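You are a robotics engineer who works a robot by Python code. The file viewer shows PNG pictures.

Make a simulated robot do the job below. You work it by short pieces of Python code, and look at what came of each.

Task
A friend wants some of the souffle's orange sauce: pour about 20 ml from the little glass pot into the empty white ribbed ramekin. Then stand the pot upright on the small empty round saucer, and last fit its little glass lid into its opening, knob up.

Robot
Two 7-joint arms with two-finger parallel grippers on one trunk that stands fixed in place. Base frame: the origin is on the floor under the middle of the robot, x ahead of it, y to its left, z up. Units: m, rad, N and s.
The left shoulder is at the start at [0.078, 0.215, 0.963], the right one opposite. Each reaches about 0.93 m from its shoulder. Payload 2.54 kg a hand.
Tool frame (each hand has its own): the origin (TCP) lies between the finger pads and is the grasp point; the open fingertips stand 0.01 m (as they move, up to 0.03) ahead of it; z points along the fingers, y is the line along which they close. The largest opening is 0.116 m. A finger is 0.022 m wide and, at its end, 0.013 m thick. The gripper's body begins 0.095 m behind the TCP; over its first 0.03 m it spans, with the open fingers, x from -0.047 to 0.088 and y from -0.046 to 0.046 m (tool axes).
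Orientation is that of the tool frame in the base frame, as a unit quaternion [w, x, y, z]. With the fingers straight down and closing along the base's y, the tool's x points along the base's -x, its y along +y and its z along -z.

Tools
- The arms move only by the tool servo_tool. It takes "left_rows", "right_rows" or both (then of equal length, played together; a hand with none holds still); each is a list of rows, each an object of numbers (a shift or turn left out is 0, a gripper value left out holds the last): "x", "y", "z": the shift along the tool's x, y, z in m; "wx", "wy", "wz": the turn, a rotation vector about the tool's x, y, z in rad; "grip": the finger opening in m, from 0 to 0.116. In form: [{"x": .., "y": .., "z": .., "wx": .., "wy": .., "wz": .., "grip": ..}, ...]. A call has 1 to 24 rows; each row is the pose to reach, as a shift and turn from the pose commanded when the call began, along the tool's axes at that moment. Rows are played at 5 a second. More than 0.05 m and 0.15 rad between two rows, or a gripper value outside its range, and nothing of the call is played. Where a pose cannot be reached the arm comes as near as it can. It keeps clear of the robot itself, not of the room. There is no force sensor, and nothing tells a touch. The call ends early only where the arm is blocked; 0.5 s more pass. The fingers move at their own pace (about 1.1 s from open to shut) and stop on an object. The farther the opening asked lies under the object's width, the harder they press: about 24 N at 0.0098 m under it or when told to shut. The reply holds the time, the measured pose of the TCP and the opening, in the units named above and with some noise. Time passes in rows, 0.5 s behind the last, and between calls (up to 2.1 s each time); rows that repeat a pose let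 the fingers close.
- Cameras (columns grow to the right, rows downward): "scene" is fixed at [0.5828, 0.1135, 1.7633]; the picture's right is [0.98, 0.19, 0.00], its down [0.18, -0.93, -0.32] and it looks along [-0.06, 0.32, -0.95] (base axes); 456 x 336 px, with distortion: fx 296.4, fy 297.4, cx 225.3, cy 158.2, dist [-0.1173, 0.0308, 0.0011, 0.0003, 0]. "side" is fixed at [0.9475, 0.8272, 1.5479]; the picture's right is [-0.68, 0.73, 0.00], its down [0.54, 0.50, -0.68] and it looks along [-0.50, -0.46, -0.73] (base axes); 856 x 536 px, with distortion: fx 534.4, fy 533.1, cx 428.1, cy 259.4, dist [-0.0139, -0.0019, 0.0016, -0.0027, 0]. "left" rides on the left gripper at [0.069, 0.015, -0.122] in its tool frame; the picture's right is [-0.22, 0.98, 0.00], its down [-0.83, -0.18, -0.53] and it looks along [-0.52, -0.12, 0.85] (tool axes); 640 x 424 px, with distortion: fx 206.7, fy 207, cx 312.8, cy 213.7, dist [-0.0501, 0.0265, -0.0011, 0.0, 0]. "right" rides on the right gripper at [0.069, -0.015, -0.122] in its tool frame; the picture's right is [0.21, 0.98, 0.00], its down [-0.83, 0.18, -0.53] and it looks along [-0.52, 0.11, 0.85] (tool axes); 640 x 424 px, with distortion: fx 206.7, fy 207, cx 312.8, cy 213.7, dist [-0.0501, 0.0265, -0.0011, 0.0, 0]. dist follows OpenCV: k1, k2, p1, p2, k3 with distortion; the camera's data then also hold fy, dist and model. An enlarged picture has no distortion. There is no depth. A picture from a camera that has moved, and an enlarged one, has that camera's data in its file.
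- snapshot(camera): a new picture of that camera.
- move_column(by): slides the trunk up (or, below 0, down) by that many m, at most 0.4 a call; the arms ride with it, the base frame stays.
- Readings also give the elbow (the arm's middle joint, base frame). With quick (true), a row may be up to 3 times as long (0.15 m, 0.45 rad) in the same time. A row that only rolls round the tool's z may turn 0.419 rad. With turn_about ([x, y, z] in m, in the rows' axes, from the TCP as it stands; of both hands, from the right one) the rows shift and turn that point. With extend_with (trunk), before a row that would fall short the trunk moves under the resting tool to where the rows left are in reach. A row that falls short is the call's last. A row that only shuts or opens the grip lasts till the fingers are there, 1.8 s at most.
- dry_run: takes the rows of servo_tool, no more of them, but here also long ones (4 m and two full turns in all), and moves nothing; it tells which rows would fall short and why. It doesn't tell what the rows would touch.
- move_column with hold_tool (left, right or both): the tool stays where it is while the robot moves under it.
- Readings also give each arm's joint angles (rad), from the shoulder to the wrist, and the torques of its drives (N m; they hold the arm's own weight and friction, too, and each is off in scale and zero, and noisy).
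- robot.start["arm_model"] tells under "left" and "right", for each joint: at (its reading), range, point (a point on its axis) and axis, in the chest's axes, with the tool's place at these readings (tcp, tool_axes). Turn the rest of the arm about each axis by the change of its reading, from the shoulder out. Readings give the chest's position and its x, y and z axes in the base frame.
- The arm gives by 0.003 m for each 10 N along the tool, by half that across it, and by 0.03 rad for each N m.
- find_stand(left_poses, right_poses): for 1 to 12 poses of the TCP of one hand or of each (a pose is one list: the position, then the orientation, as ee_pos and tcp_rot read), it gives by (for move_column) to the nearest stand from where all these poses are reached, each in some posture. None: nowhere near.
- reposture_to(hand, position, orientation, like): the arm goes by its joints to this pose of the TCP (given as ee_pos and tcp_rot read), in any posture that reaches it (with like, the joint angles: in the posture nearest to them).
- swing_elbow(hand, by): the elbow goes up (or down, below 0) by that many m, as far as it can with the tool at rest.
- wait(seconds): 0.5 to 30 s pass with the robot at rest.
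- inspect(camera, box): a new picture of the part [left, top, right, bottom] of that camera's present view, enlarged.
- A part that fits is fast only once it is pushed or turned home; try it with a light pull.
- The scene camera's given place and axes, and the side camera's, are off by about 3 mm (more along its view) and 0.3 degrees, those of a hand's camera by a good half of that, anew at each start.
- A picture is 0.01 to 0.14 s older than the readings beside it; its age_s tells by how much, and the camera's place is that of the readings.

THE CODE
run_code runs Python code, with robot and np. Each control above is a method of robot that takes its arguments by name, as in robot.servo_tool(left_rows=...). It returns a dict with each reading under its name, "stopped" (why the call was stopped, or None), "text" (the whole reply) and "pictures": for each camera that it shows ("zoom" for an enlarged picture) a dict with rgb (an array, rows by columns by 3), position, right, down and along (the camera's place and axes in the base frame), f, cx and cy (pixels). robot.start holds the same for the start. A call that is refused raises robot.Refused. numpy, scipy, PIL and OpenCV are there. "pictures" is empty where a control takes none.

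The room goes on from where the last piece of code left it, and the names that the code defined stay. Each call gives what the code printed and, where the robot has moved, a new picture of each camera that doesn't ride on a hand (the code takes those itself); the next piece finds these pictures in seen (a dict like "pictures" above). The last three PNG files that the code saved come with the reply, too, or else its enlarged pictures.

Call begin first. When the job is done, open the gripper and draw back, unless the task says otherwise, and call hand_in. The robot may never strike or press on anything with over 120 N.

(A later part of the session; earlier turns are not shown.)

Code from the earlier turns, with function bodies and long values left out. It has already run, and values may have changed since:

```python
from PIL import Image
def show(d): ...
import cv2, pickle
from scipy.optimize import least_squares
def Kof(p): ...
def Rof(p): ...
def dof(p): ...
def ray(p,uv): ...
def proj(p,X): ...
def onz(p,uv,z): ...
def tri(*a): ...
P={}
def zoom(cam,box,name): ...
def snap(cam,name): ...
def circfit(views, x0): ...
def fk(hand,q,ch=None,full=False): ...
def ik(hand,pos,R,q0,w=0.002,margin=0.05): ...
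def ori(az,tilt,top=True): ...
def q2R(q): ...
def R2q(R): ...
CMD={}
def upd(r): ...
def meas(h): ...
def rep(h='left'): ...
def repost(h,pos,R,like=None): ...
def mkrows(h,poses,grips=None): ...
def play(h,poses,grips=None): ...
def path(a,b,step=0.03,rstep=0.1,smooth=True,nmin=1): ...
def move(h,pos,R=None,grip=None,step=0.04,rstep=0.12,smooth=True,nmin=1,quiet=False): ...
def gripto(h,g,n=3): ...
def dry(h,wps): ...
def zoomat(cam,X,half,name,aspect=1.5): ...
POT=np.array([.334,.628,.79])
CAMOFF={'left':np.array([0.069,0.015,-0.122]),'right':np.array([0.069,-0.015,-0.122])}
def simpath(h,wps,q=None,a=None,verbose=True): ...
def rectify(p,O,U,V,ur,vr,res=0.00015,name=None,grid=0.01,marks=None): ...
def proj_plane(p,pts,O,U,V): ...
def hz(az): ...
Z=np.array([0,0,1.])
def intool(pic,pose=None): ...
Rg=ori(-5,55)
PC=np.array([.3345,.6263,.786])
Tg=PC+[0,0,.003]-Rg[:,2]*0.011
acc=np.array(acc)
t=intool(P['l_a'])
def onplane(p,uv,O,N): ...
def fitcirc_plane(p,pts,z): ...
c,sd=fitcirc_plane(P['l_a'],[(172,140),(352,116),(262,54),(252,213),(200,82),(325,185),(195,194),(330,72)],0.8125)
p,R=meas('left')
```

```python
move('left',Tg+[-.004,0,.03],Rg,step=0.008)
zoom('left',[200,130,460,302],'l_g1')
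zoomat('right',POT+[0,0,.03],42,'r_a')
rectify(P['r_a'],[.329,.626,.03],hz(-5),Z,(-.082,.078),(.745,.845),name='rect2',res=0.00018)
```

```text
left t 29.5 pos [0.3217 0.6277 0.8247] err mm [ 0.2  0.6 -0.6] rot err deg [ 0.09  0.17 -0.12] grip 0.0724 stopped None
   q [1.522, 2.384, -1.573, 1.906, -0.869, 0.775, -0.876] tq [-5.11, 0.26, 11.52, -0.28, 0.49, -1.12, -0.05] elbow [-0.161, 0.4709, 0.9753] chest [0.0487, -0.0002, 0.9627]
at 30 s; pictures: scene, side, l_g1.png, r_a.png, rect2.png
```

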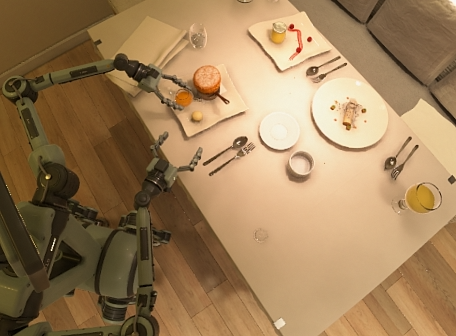

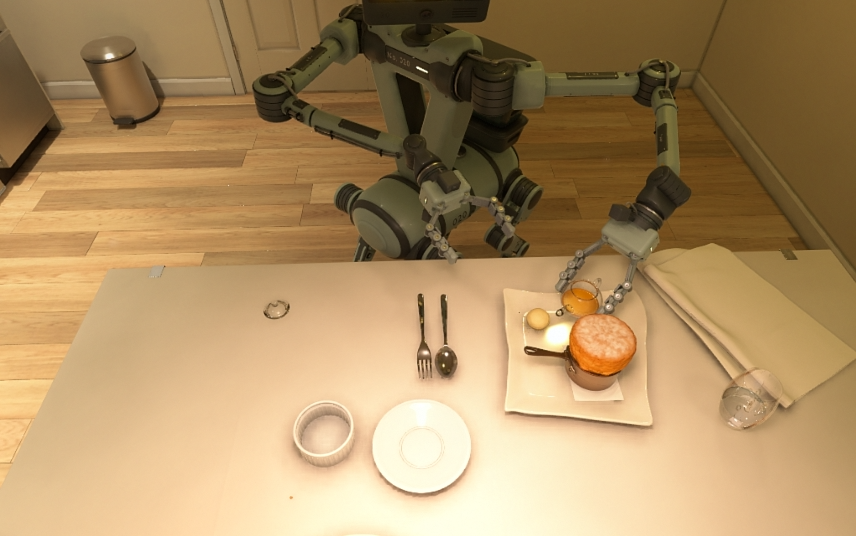

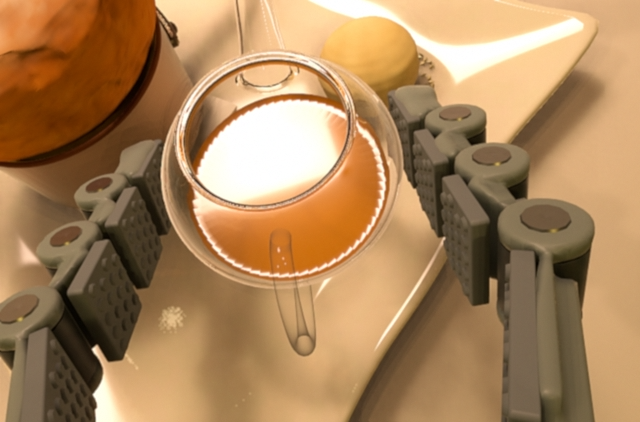

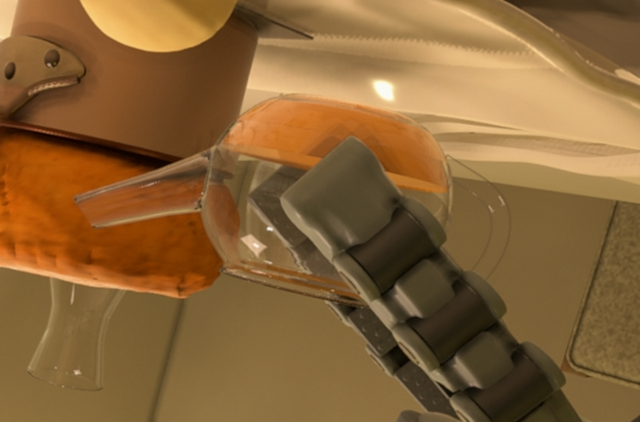

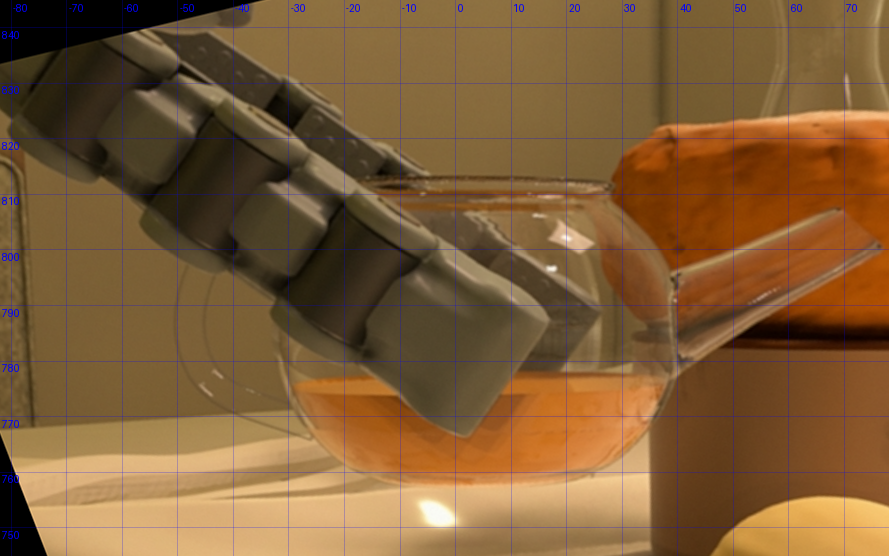

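```python
move('left',Tg+[-.012,-.004,.125],Rg,step=0.02)
for camp,az,tl in [([.55,.25,.88],65,70),([.62,.27,.88],55,65),([.68,.27,.90],55,55),([.70,.30,.92],55,50)]:
    Rr=ori(az,tl,False); tp=np.array(camp)-Rr@CAMOFF['right']; print(camp,tp)
    wps=[(CMD['right'][0]+[0,0,.08],CMD['right'][1]),(tp,Rr)]
    simpath('right',wps); dry('right',wps)
for az in (10,-10,-25):
    c=np.array([.786,.471,0])-hz(az)*0.075
    wps=[(np.array([.52,.48,.92]),ori(-5,55)),(c+[0,0,.86],ori(az,55)),(c+[0,0,.85],ori(az,22))]
    print(az);simpath('left',wps);dry('left',wps)
```

```text
left t 31.4 pos [0.3126 0.6226 0.9196] err mm [-0.9 -0.5 -0.7] rot err deg [ 0.09  0.17 -0.12] grip 0.0724 stopped None
   q [1.45, 2.402, -1.302, 1.89, -0.84, 0.937, -0.737] tq [-4.96, 1.22, 11.26, -2.28, 0.58, -1.27, -0.09] elbow [-0.1664, 0.4636, 1.0051] chest [0.0476, -0.0008, 0.9693]
[0.55, 0.25, 0.88] [0.5948 0.3816 0.9031]
   [ 1.7433 -0.2399 -1.5819  1.6522 -2.6065  0.6011 -1.8458] 0.0 [ 0.4083 -0.1132  1.0198  0.3219  0.2157  1.0009]
   [ 1.881  -0.1759 -1.9003  1.2605 -2.2171  0.2109 -2.0158] 0.0 [ 0.405  -0.1359  1.0605  0.5015  0.1815  0.9835]
every row is in reach
[0.62, 0.27, 0.88] [0.6879 0.3931 0.891 ]
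   [ 1.7433 -0.2399 -1.5819  1.6522 -2.6065  0.6011 -1.8458] 0.0 [ 0.4083 -0.1132  1.0198  0.3219  0.2157  1.0009]
   [ 1.7171 -0.3514 -1.7499  0.7775 -1.6613  0.4018 -2.7536] 0.0 [ 0.3969 -0.0768  1.0059  0.5657  0.2186  0.9903]
every row is in reach
[0.68, 0.27, 0.9] [0.7477 0.3929 0.8865]
   [ 1.7433 -0.2399 -1.5819  1.6522 -2.6065  0.6011 -1.8458] 0.0 [ 0.4083 -0.1132  1.0198  0.3219  0.2157  1.0009]
   [ 1.6659 -0.3514 -1.6028  0.6687 -1.6351  0.5799 -2.952 ] 0.0507 [ 0.3983 -0.0765  0.9924  0.593   0.2026  1.0047]
right hand would fall short: row 2 (row 2: joint 2, 7 at its end (1 is at the shoulder); short by 0.081 m and 0.105 rad; no clear posture reaches the last pose from here; with extend_with the robot looks for a place from which the rows are in reach)
[0.7, 0.3, 0.92] [0.7668 0.4215 0.8944]
   [ 1.7433 -0.2399 -1.5819  1.6522 -2.6065  0.6011 -1.8458] 0.0 [ 0.4083 -0.1132  1.0198  0.3219  0.2157  1.0009]
   [ 1.679  -0.3514 -1.587   0.6718 -1.6334  0.6215 -2.952 ] 0.0921 [ 0.3978 -0.0765  0.9969  0.5912  0.2033  1.0147]
right hand would fall short: row 2 (row 2: joint 2, 7 at its end (1 is at the shoulder); short by 0.135 m and 0.192 rad; no clear posture reaches the last pose from here; with extend_with the robot looks for a place from which the rows are in reach)
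10
   [ 0.9168  1.9629 -0.8157  2.0638 -1.4474  0.6271  0.1815] 0.0 [-0.0092  0.5432  1.0465  0.3282  0.4968  1.0548]
   [ 1.0237  1.166  -0.7695  1.6701 -2.2835  1.061   0.626 ] 0.0 [0.2141 0.5305 0.8964 0.5225 0.4245 0.9948]
   [ 1.3757  0.8608 -0.8589  1.1408 -2.0705  1.6471  0.2906] 0.0 [0.3156 0.4698 0.9288 0.6254 0.4427 1.0679]
every row is in reach
-10
   [ 0.9168  1.9629 -0.8157  2.0638 -1.4474  0.6271  0.1815] 0.0 [-0.0092  0.5432  1.0465  0.3282  0.4968  1.0548]
   [ 1.0149  1.2371 -0.7444  1.4686 -1.7335  0.8829 -0.0561] 0.0 [0.194  0.5405 0.9077 0.5225 0.5174 0.9947]
   [ 1.4429  0.8975 -0.9348  0.9911 -1.8853  1.5847 -0.1696] 0.0 [0.3084 0.4778 0.9448 0.6254 0.4993 1.0679]
every row is in reach
-25
   [ 0.9168  1.9629 -0.8157  2.0638 -1.4474  0.6271  0.1815] 0.0 [-0.0092  0.5432  1.0465  0.3282  0.4968  1.0548]
   [ 1.0988  1.1655 -0.7449  1.1816 -1.3797  1.028  -0.6175] 0.0 [0.2187 0.5305 0.9072 0.5435 0.584  0.9947]
   [ 1.5372  0.8499 -1.0218  0.7529 -1.7683  1.5823 -0.5721] 0.0 [0.322  0.4659 0.9647 0.6382 0.5399 1.0679]
every row is in reach
at 31 s; pictures: scene, side
```

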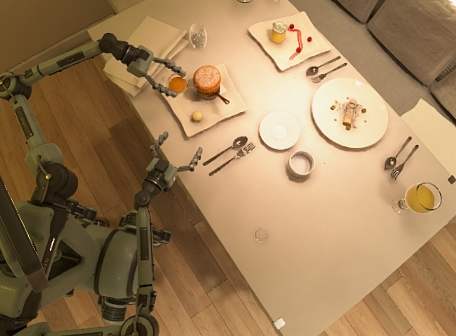

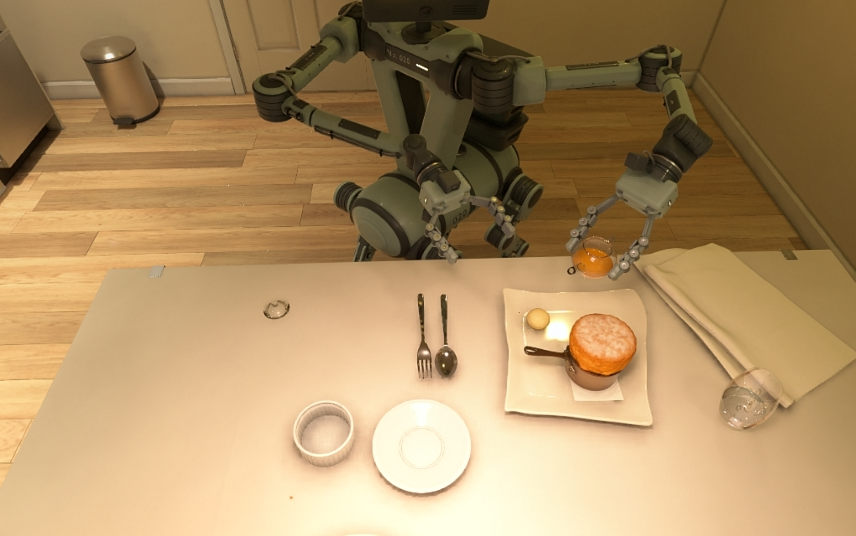

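```python
Rw=ori(68,70,False); tp=np.array([.50,.22,.90])-Rw@CAMOFF['right']
move('right',CMD['right'][0]+[0.02,-0.04,.06])
move('right',tp,Rw)
move('left',[.40,.55,.92],ori(-5,55),step=0.02)
move('left',[.55,.48,.92],ori(-15,55),step=0.02,rstep=0.05)
upd(robot.wait(seconds=1.5));rep()
# pot frame in the tool: origin belly centre
potR_t=Rg.T@np.column_stack([hz(-5),hz(85),Z]); potc_t=Rg.T@(PC-Tg); print(potc_t)
def potpose(pose=None):
    p,R=pose or meas('left'); return p+R@potc_t,R@potR_t
c,Rp=potpose()
zoomat('right',c+Rp[:,0]*0.01,45,'r_b0')
rectify(P['r_b0'],c,Rp[:,0],Rp[:,2],(-.062,.082),(-.04,.04),name='rect',res=0.00014)
zoom('left',[230,115,400,228],'l_b0')
```

```text
right t 32.5 pos [0.401  0.3964 0.9199] err mm [ 0.4  1.4 -0.2] rot err deg [-0.04 -0.19 -0.11] grip 0.1159 stopped None
   q [1.689, -0.119, -1.625, 1.752, -2.688, 0.572, -1.824] tq [13.19, 0.35, 10.08, -1.36, -0.97, -0.42, 0.03] elbow [0.4185, -0.1551, 1.0093] chest [0.0476, -0.0008, 0.9693]
right t 34.0 pos [0.5363 0.3549 0.9228] err mm [-1.6  1.1 -0.3] rot err deg [ 0.19 -0.24 -0.02] grip 0.1159 stopped None
   q [1.869, -0.038, -1.789, 1.532, -2.365, 0.335, -1.95] tq [16.17, 2.07, 9.59, -2.97, -0.63, -0.53, 0.08] elbow [0.4136, -0.1816, 1.0666] chest [0.0475, -0.0008, 0.9693]
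left t 36.0 pos [0.3997 0.5505 0.9209] err mm [-0.3  0.5  0.9] rot err deg [ 0.09  0.17 -0.12] grip 0.0724 stopped None
   q [1.243, 2.286, -1.183, 2.077, -0.981, 0.672, -0.419] tq [-0.1, 3.73, 10.85, -3.3, 0.27, -1.47, -0.12] elbow [-0.1259, 0.4922, 1.0485] chest [0.0476, -0.0008, 0.9693]
left t 38.9 pos [0.5509 0.4805 0.9201] err mm [0.9 0.5 0.1] rot err deg [-0.21  0.04 -0.  ] grip 0.0724 stopped None
   q [0.979, 1.815, -0.841, 1.897, -1.241, 0.719, -0.182] tq [9.85, 6.74, 11.56, -1.79, -0.06, -1.78, 0.0] elbow [0.0265, 0.5576, 1.0161] chest [0.0497, -0.0001, 0.9681]
left t 40.4 pos [0.5506 0.4805 0.9201] err mm [0.6 0.5 0.1] rot err deg [-0.17  0.03  0.15] grip 0.0724 stopped None
   q [0.979, 1.817, -0.841, 1.899, -1.241, 0.717, -0.182] tq [10.22, 6.79, 11.59, -2.27, 0.04, -1.66, -0.08] elbow [0.0265, 0.5576, 1.0161] chest [0.0497, -0.0001, 0.9681]
[-0.0025  0.      0.0127]
at 40 s; pictures: scene, side, r_b0.png, rect.png, l_b0.png
```

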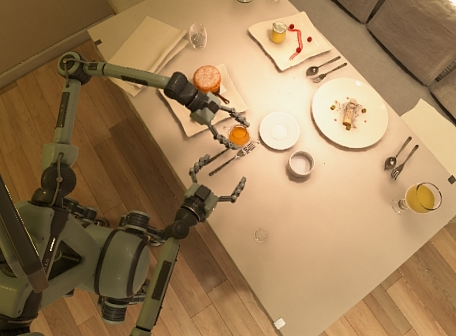

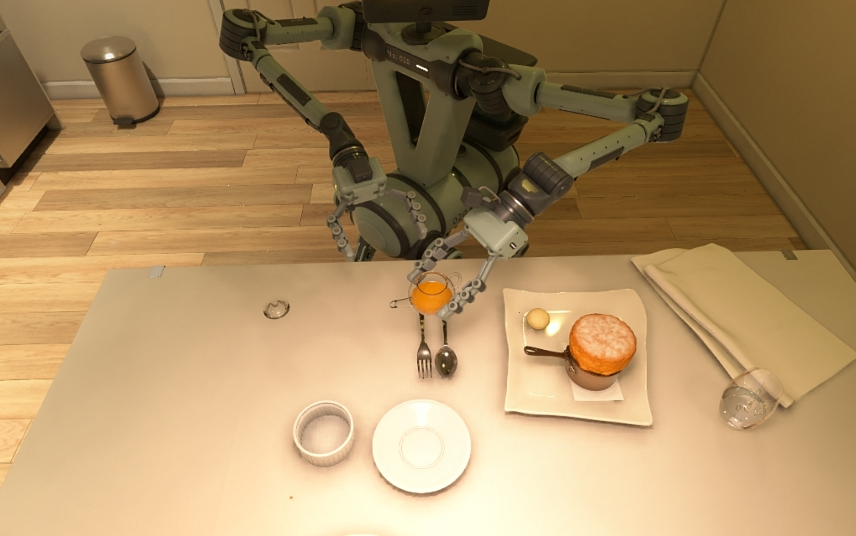

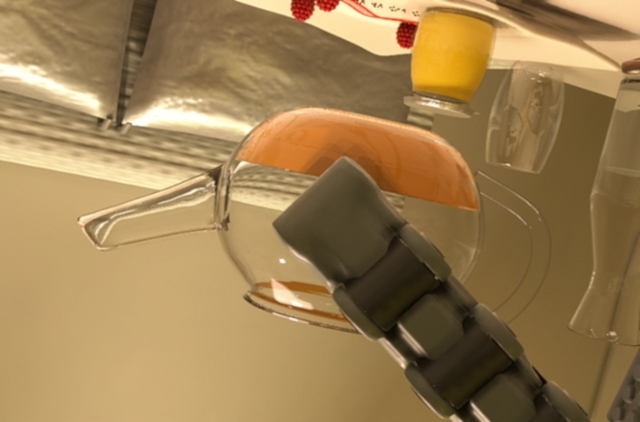

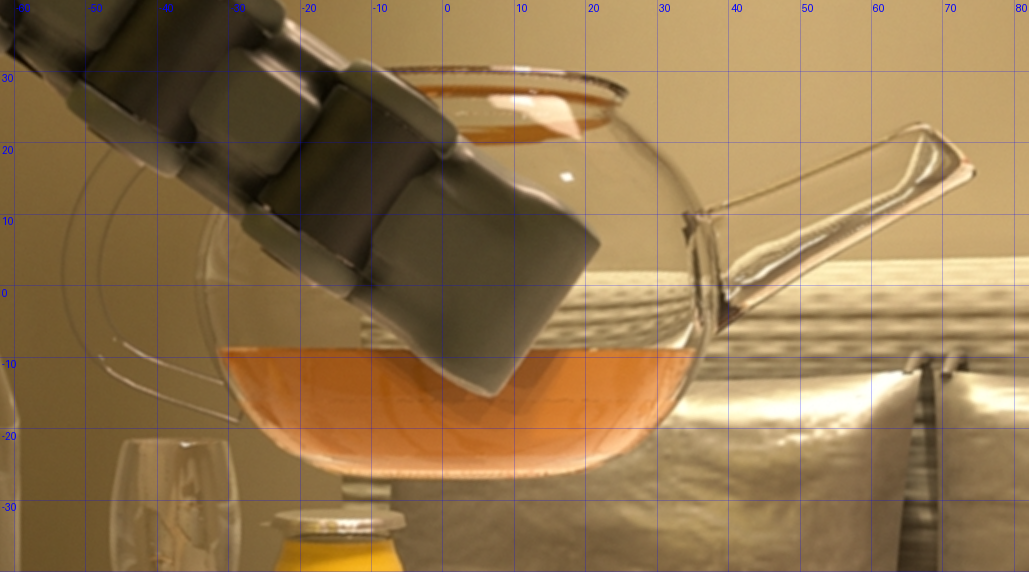

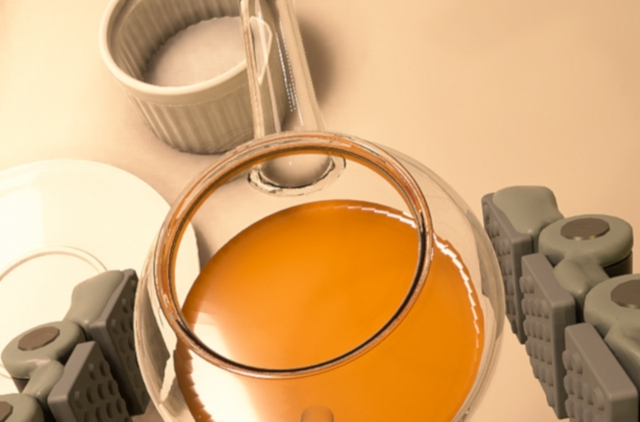

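```python
zoomat('right',c+[0,0,-.01],34,'r_b1',aspect=1.5)
res=0.00008
im=rectify(P['r_b1'],c,Rp[:,0],Rp[:,2],(-.038,.042),(-.032,.0),name='rect',res=res,grid=0.005)
print(P['r_b1']['position'],c)
hsv=cv2.cvtColor(im,cv2.COLOR_RGB2HSV)
for v in np.arange(-8,-28,-1.0):
    row=int(round(-v/1000/res)); s=im[row].astype(float); o=(s[:,0]-s[:,2])>105
    o&=(s[:,0]-s[:,1])>55
    idx=np.where(o)[0]
    if len(idx): print(v,round(-38+idx[0]*res*1000,2),round(-38+idx[-1]*res*1000,2),round((idx[-1]-idx[0])*res*500,2))
```

```text
[0.4987 0.2217 0.9007] [0.5593 0.4782 0.9108]
-9.0 -30.72 31.92 31.32
-10.0 -30.72 34.48 32.6
-11.0 -30.16 34.08 32.12
-12.0 -29.52 33.6 31.56
-13.0 -28.88 33.04 30.96
-14.0 -28.4 32.56 30.48
-15.0 -27.76 31.92 29.84
-16.0 -27.44 31.68 29.56
-17.0 -27.28 31.84 29.56
-18.0 -26.48 30.96 28.72
-19.0 -25.84 30.08 27.96
-20.0 -24.88 29.12 27.0
-21.0 -23.76 28.16 25.96
-22.0 -22.72 26.96 24.84
-23.0 -21.2 25.44 23.32
-24.0 -15.04 18.48 16.76
-25.0 -14.64 21.36 18.0
-26.0 -12.08 15.68 13.88
at 40 s; pictures: r_b1.png, rect.png
```

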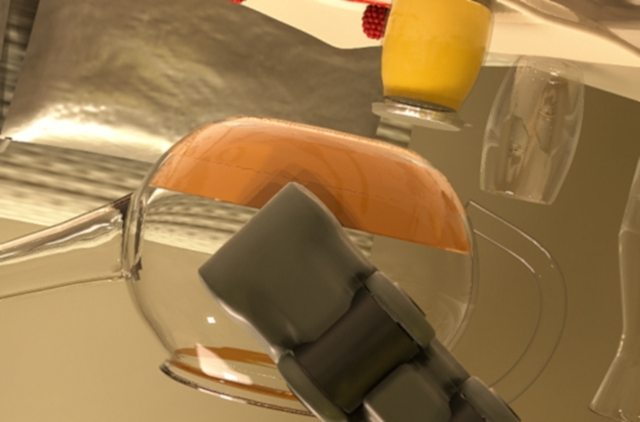

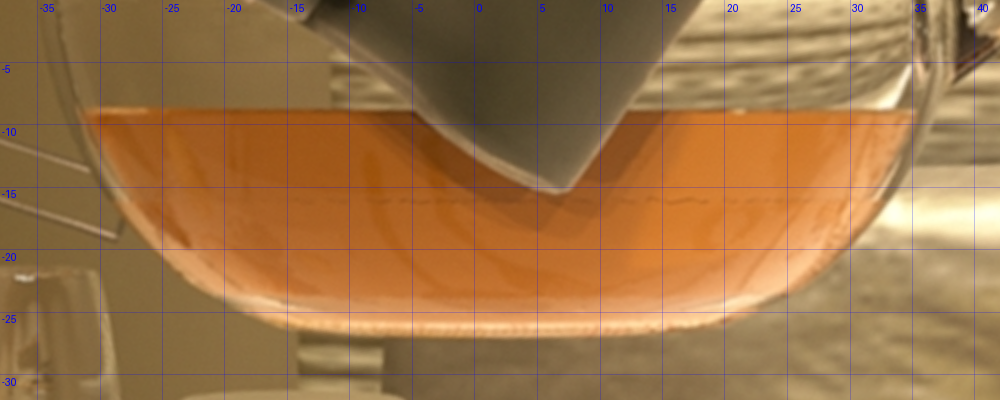

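```python
from scipy.interpolate import PchipInterpolator
prof=PchipInterpolator([-24.6,-24.0,-23,-21,-18,-15,-12,-9,-5,0,5,10,15,20,24],[12,17.5,20.5,24.0,27.4,29.8,31.5,32.8,34.1,34.7,34.2,32.6,30,26,22])
g=np.arange(-36,36,0.5)+.25; gz=np.arange(-24.6,24,0.25)+.125
GX,GY,GZ=np.meshgrid(g,g,gz,indexing='ij'); ins=np.hypot(GX,GY)<prof(GZ); VX,VZ=GX[ins],GZ[ins]; dv=.5*.5*.25/1000
def vol(tilt,h):
    t=np.radians(tilt); return np.sum(VZ*np.cos(t)-VX*np.sin(t)<h)*dv
print('V0',vol(0,-8.9),[(h,round(vol(0,h),1)) for h in (-12,-14,-15,-15.5,-16,-17)])
LIP=np.array([71.5,16.5])
for t in range(17,32):
    h=LIP[1]*np.cos(np.radians(t))-LIP[0]*np.sin(np.radians(t)); print(t,round(h,1),round(vol(t,h),1))
Rw=ori(62,70,False); tp=np.array([.60,.18,.845])-Rw@CAMOFF['right']; print(tp)
wps=[(tp+[0,0,.05],Rw),(tp,Rw)]
simpath('right',wps); dry('right',wps)
```

```text
V0 37.945 [(-12, np.float64(27.4)), (-14, np.float64(21.4)), (-15, np.float64(18.5)), (-15.5, np.float64(17.1)), (-16, np.float64(15.8)), (-17, np.float64(13.2))]
17 -5.1 51.5
18 -6.4 47.0
19 -7.7 42.6
20 -8.9 38.3
21 -10.2 34.2
22 -11.5 30.2
23 -12.7 26.4
24 -14.0 22.9
25 -15.3 19.5
26 -16.5 16.5
27 -17.8 13.7
28 -19.0 11.2
29 -20.2 9.0
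30 -21.5 7.1
31 -22.7 5.4
[0.6517 0.3091 0.8681]
   [ 1.9882 -0.0601 -2.0508  1.2907 -2.1509  0.0728 -1.969 ] 0.0 [ 0.4001 -0.1771  1.0952  0.5479  0.1141  0.9985]
   [ 1.8036 -0.0233 -1.9358  1.2956 -2.3205  0.1548 -2.0096] 0.0 [ 0.4197 -0.189   1.0362  0.548   0.1141  0.9485]
every row is in reach
at 40 s; pictures: scene, side
```

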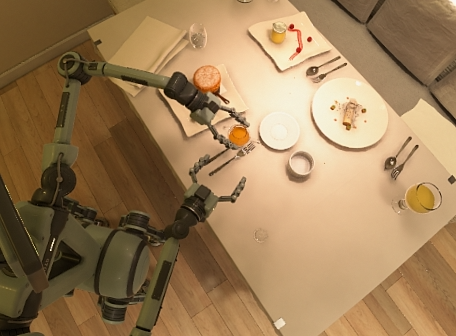

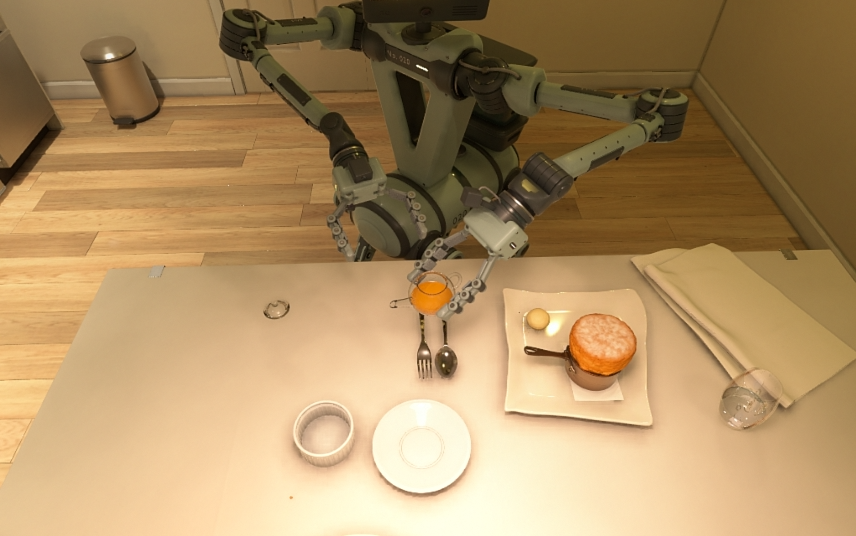

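```python
move('right',tp+[0,0,.05],Rw)
move('right',tp,Rw,step=0.02)
RAM=np.array([.786,.4705,.796]); AZ=-15
def tool_from_pot(c,az,tilt):
    # pot belly centre c, spout azimuth az, pot tilt (deg, spout down)
    R=ori(az,55-tilt); return np.array(c)-R@potc_t,R
c1=RAM-hz(AZ)*0.11; c1[2]=.89
move('left',*tool_from_pot(c1,AZ,0),step=0.02)
upd(robot.wait(seconds=1));rep()
zoomat('left',RAM,50,'l_ram')
snap('right','r1')
snap('left','l2')
```

```text
right t 42.0 pos [0.6505 0.3108 0.9196] err mm [-1.2  1.7  1.5] rot err deg [ 0.2  -0.11 -0.03] grip 0.1159 stopped None
   q [1.955, -0.049, -2.016, 1.293, -2.145, 0.098, -2.019] tq [17.81, 3.56, 8.12, -4.51, -0.23, -0.68, 0.0] elbow [0.4057, -0.1811, 1.0923] chest [0.0497, -0.0001, 0.968]
right t 43.1 pos [0.6523 0.3112 0.8691] err mm [0.6 2.1 1. ] rot err deg [ 0.09 -0.11 -0.13] grip 0.1159 stopped None
   q [1.77, -0.016, -1.904, 1.293, -2.311, 0.173, -2.061] tq [18.54, 1.4, 8.98, -2.43, -0.21, -0.88, 0.01] elbow [0.4238, -0.1891, 1.0296] chest [0.0496, -0.0001, 0.9681]
left t 45.6 pos [0.6711 0.5011 0.8976] err mm [ 0.1 -0.2 -1.7] rot err deg [-0.18 -0.12 -0.11] grip 0.0724 stopped None
   q [0.991, 1.361, -0.7, 1.504, -1.513, 0.918, -0.229] tq [18.68, 7.24, 11.78, 1.52, 0.18, -1.77, -0.09] elbow [0.1588, 0.555, 0.9401] chest [0.0479, 0.0002, 0.9732]
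left t 46.6 pos [0.6709 0.5011 0.8974] err mm [-0.1 -0.2 -1.9] rot err deg [-0.12 -0.03  0.04] grip 0.0724 stopped None
   q [0.99, 1.361, -0.7, 1.504, -1.513, 0.918, -0.229] tq [19.45, 6.81, 11.87, 1.21, 0.12, -1.67, -0.1] elbow [0.1588, 0.555, 0.9401] chest [0.048, 0.0002, 0.9732]
at 47 s; pictures: scene, side, l_ram.png, r1.png, l2.png
```

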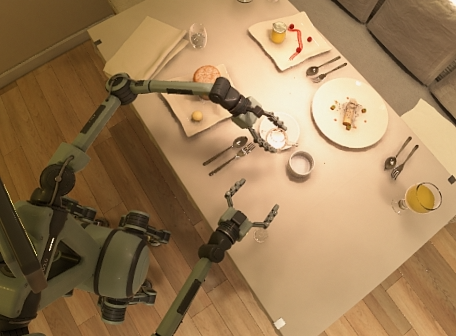

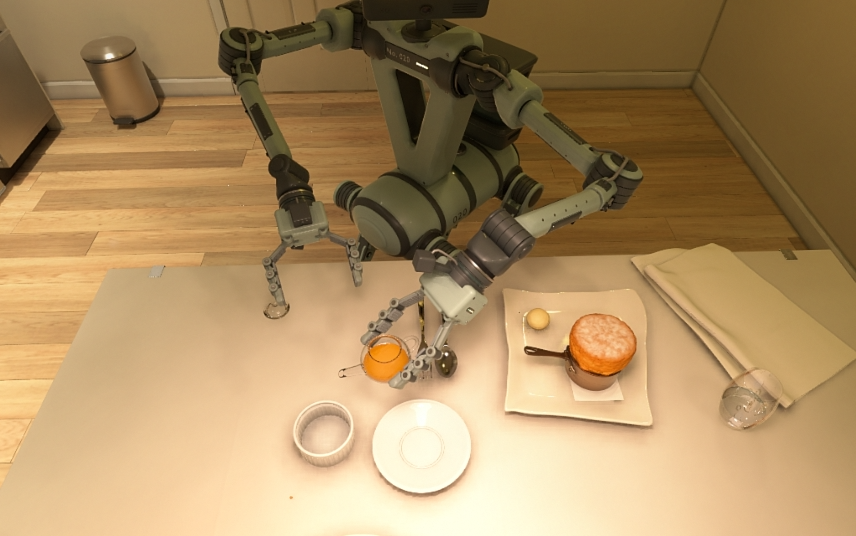

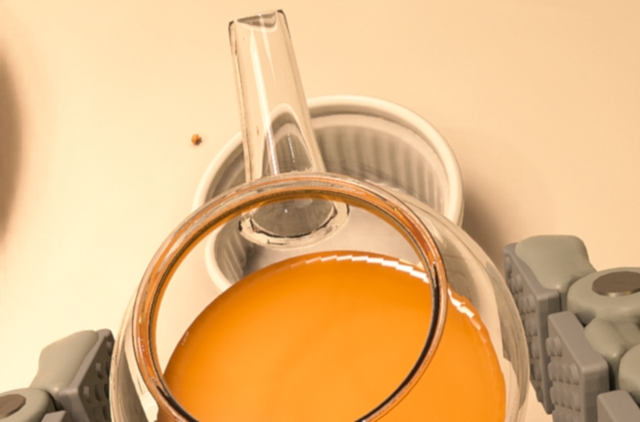

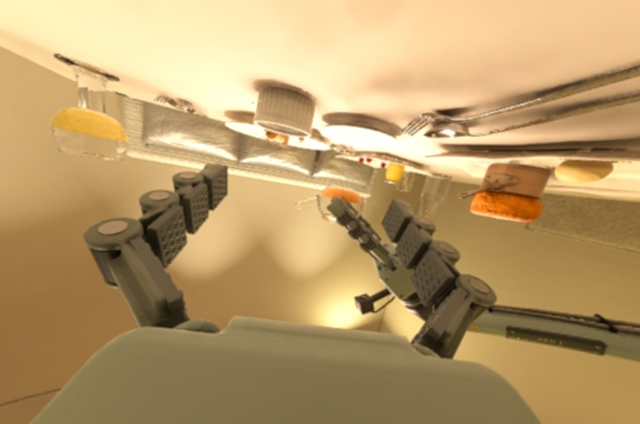

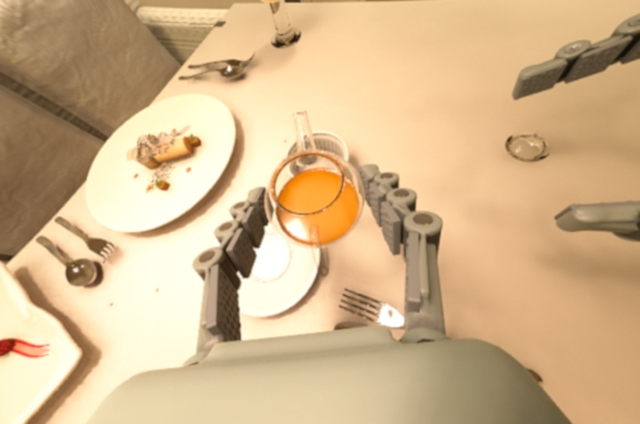

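```python
print(fitcirc_plane(P['l_ram'],[(193,205),(220,152),(330,96),(400,103),(445,137),(464,195)],0.795))
r=upd(robot.swing_elbow(hand='left',by=0.09));rep()
zoomat('right',RAM+[0,0,-.02],34,'r_ram')
rectify(P['r_ram'],RAM*[1,1,0],hz(-32),Z,(-.06,.06),(.735,.815),name='rect',res=0.00014)
zoom('side',[280,390,370,475],'s_ram0')
zoom('scene',[280,145,322,185],'c_ram0')
```

```text
(array([0.7897, 0.4672, 0.0454]), np.float64(0.00034626161804741674))
left t 49.0 pos [0.671  0.5011 0.8974] err mm [-0.  -0.2 -1.9] rot err deg [-0.17 -0.02  0.14] grip 0.0724 stopped None
   q [1.257, 1.412, -1.07, 1.51, -1.426, 0.815, -0.246] tq [18.77, 3.6, 12.46, 0.59, 0.08, -1.67, -0.07] elbow [0.1508, 0.5618, 0.9695] chest [0.0491, -0.0005, 0.9843]
at 49 s; pictures: scene, side, rect.png, s_ram0.png, c_ram0.png
```

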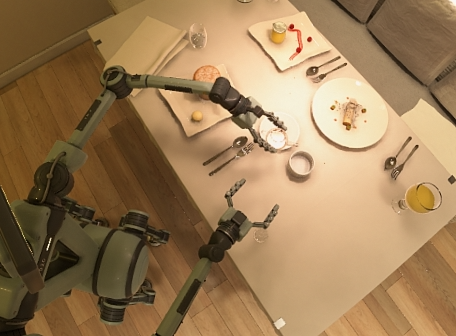

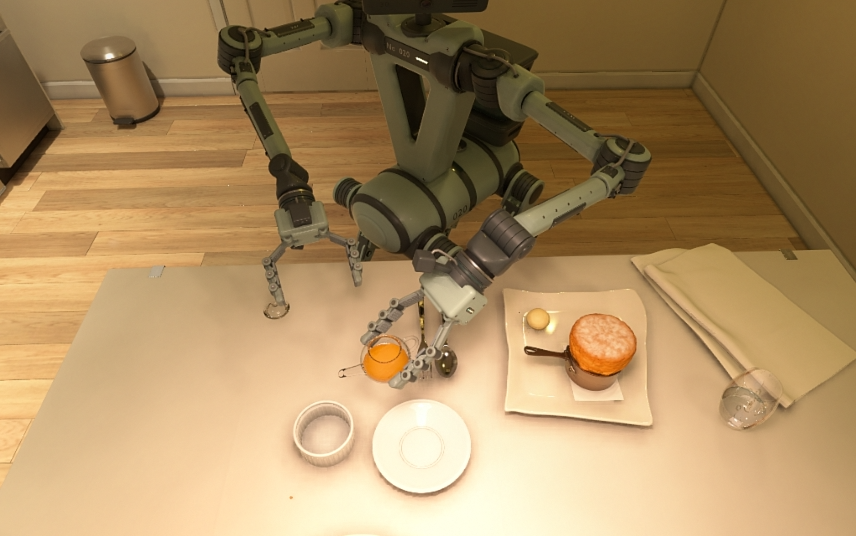

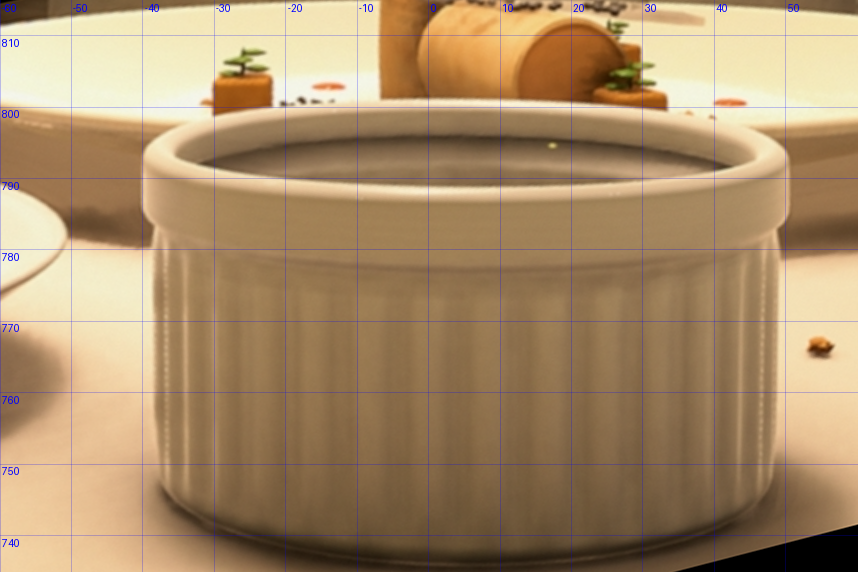

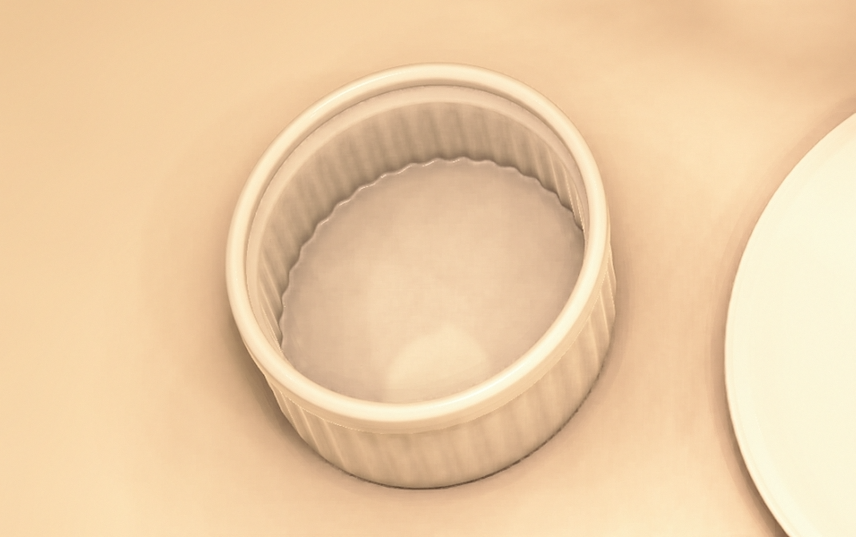

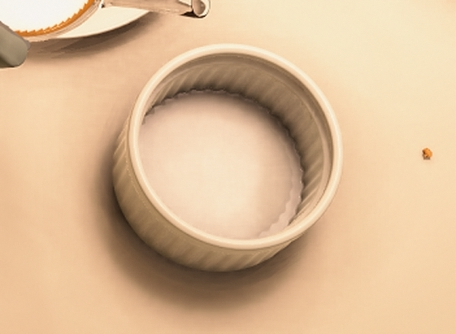

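```python
RAM=np.array([.789,.468,.795])
def pourpose(t):
    c=RAM-hz(AZ)*0.078; c[2]=.832+0.008*max(0,1-t/15)
    return tool_from_pot(c,AZ,t)
p,R=pourpose(0)
move('left',p+[0,0,.02],R,step=0.015)
move('left',*pourpose(15),step=0.008,rstep=0.03)
upd(robot.wait(seconds=1));rep()
def look(tag):
    c,Rp=potpose()
    zoomat('right',c+hz(AZ)*0.03+[0,0,-.01],42,'r_'+tag)
    im=rectify(P['r_'+tag],c,hz(AZ),Z,(-.045,.125),(-.06,.04),name='rect',res=0.00018)
    zoom('side',[280,365,400,475],'s_'+tag)
    zoom('left',[235,100,395,255],'l_'+tag)
    print('tilt',np.degrees(np.arcsin(-Rp[2,0])),'roll',np.degrees(np.arcsin(Rp[2,1])))
look('15')
```

```text
left t 50.4 pos [0.7071 0.4913 0.869 ] err mm [ 2.1  0.8 -0.3] rot err deg [-0.07 -0.03 -0.06] grip 0.0724 stopped None
   q [1.232, 1.311, -1.086, 1.419, -1.466, 0.771, -0.257] tq [20.26, 3.71, 12.01, 0.57, 0.11, -1.78, -0.09] elbow [0.1783, 0.5471, 0.9566] chest [0.0491, -0.0006, 0.9843]
left t 53.2 pos [0.7076 0.4896 0.8423] err mm [ 0.  -0.2 -1. ] rot err deg [-0.   -0.12 -0.16] grip 0.0724 stopped None
   q [1.344, 1.176, -1.126, 1.276, -1.58, 1.084, -0.223] tq [24.6, 2.37, 10.94, 1.0, 0.05, -1.28, -0.06] elbow [0.2283, 0.5311, 0.9558] chest [0.0491, -0.0006, 0.9843]
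left t 54.2 pos [0.7077 0.4897 0.8425] err mm [ 0.1 -0.1 -0.8] rot err deg [ 0.07 -0.13 -0.02] grip 0.0724 stopped None
   q [1.344, 1.176, -1.126, 1.276, -1.58, 1.084, -0.222] tq [23.55, 2.71, 10.91, 0.99, 0.0, -1.35, -0.13] elbow [0.2283, 0.5311, 0.9558] chest [0.0491, -0.0005, 0.9843]
tilt 14.88865654649709 roll 0.09814675873726408
at 54 s; pictures: scene, side, rect.png, s_15.png, l_15.png
```

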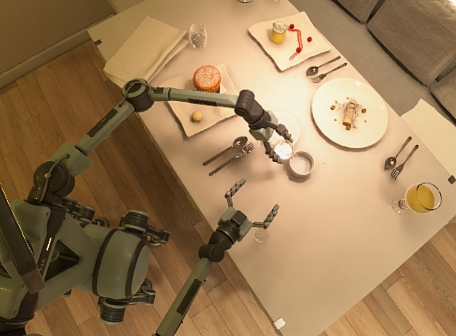

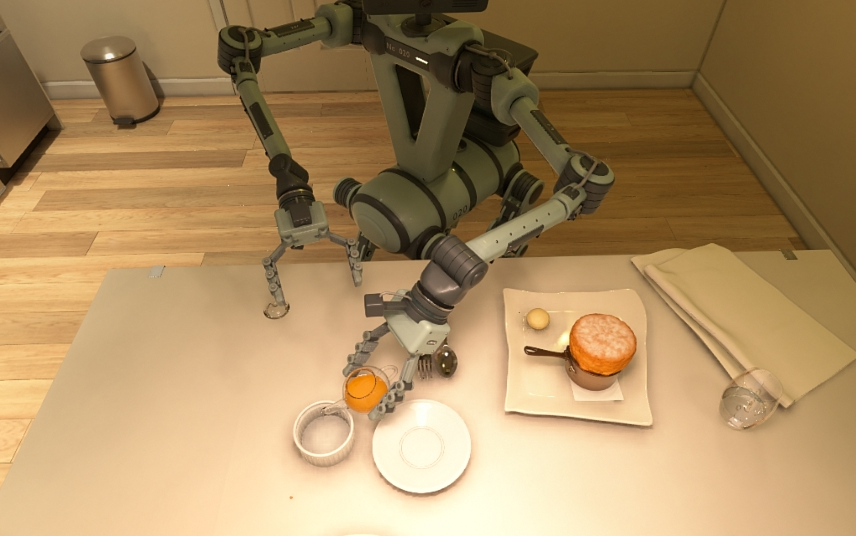

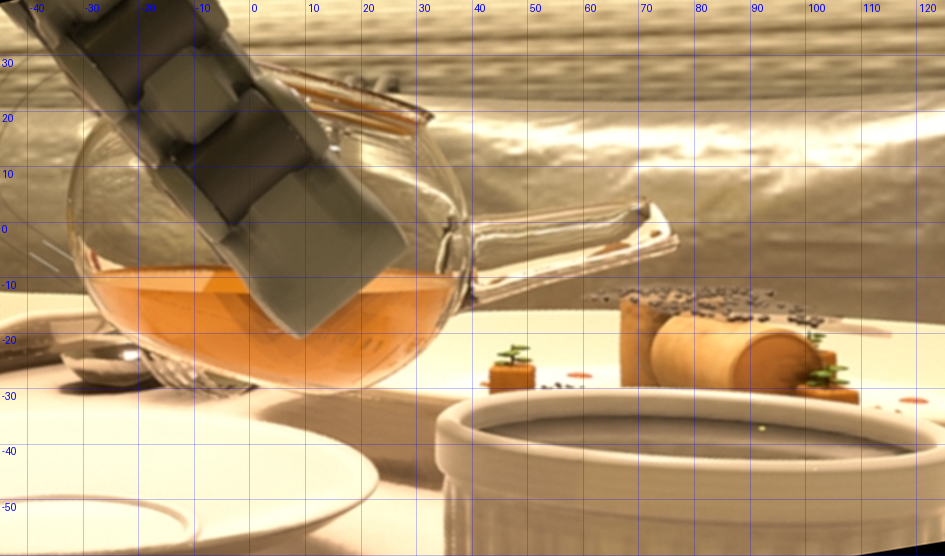

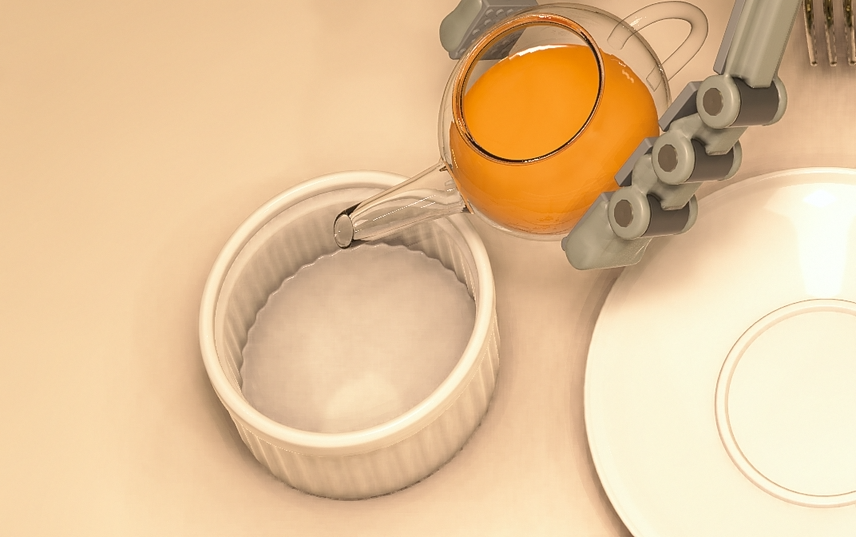

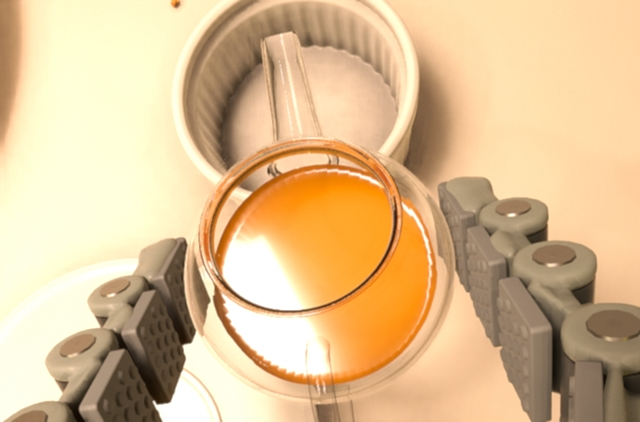

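```python
move('left',*pourpose(18),rstep=0.015,quiet=True)
move('left',*pourpose(20.5),rstep=0.01)
upd(robot.wait(seconds=1.5))
look('20')
```

```text
left t 57.3 pos [0.7073 0.4904 0.8446] err mm [-1.4  0.9  0.7] rot err deg [-0.15 -0.2   0.29] grip 0.0724 stopped None
   q [1.398, 1.119, -1.143, 1.208, -1.616, 1.203, -0.211] tq [25.71, 1.68, 10.24, 1.44, -0.04, -1.09, -0.03] elbow [0.2454, 0.5225, 0.9632] chest [0.0491, -0.0006, 0.9843]
tilt 20.23895488616838 roll -0.08970599323979418
at 59 s; pictures: scene, side, rect.png, s_20.png, l_20.png
```

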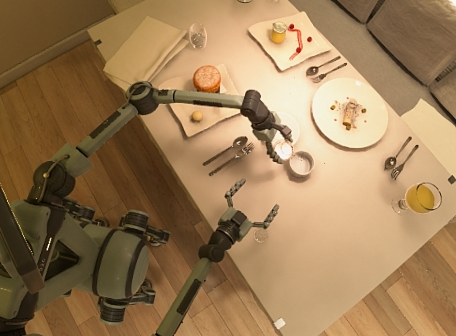

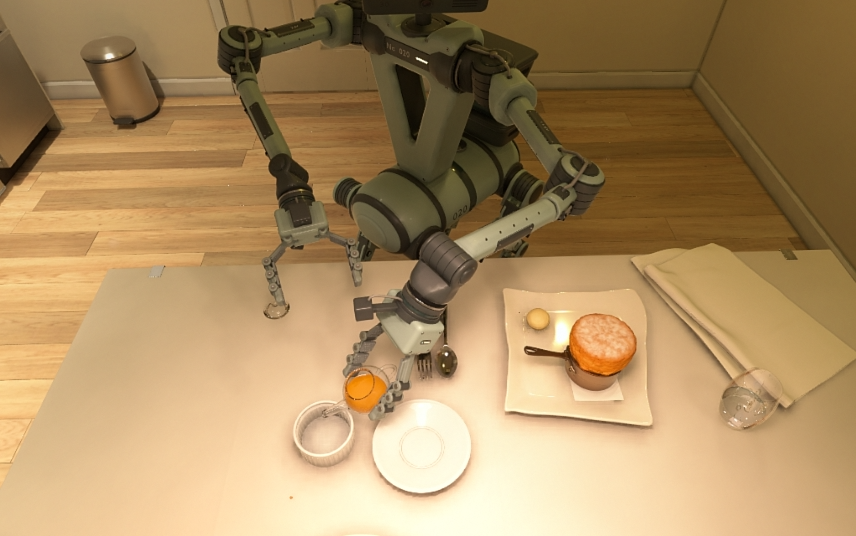

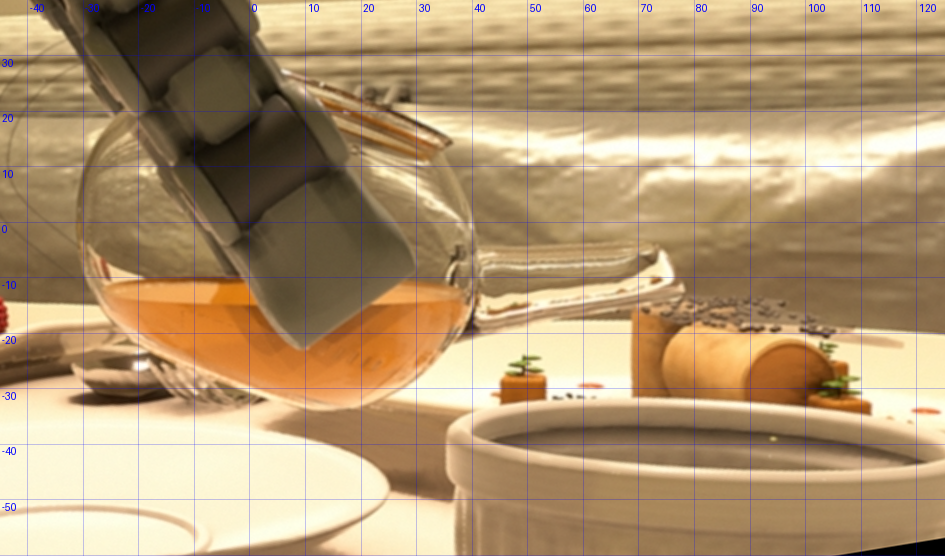

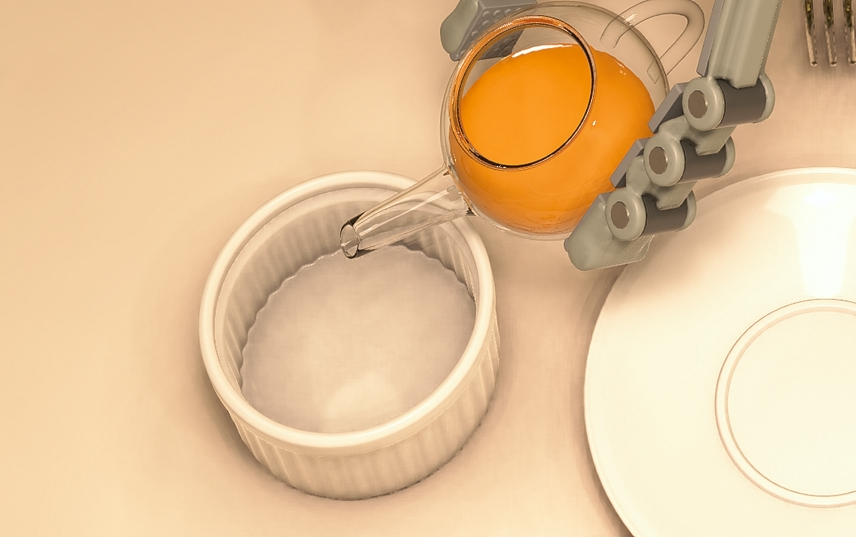

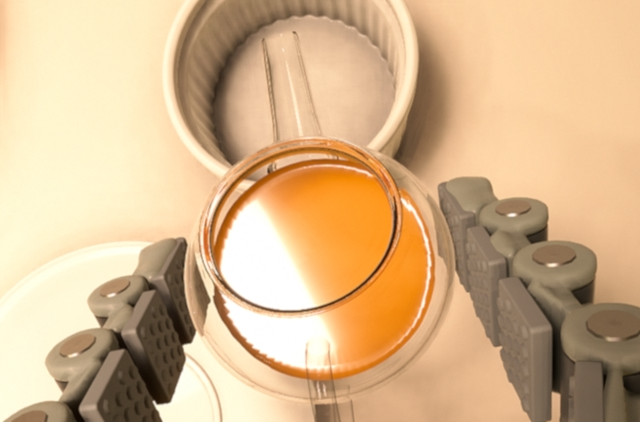

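```python
move('left',*pourpose(22.5),rstep=0.01)
upd(robot.wait(seconds=1.5))
look('22')
```

```text
left t 60.3 pos [0.7086 0.4891 0.8434] err mm [-0.5 -0.3 -0.6] rot err deg [ 0.16 -0.22 -0.03] grip 0.0724 stopped None
   q [1.421, 1.093, -1.15, 1.175, -1.627, 1.248, -0.225] tq [26.09, 1.29, 10.42, 1.06, 0.02, -1.04, -0.11] elbow [0.2578, 0.5154, 0.9651] chest [0.0491, -0.0006, 0.9843]
tilt 22.313096156392188 roll 0.10525679083513062
at 62 s; pictures: scene, side, rect.png, s_22.png, l_22.png
```

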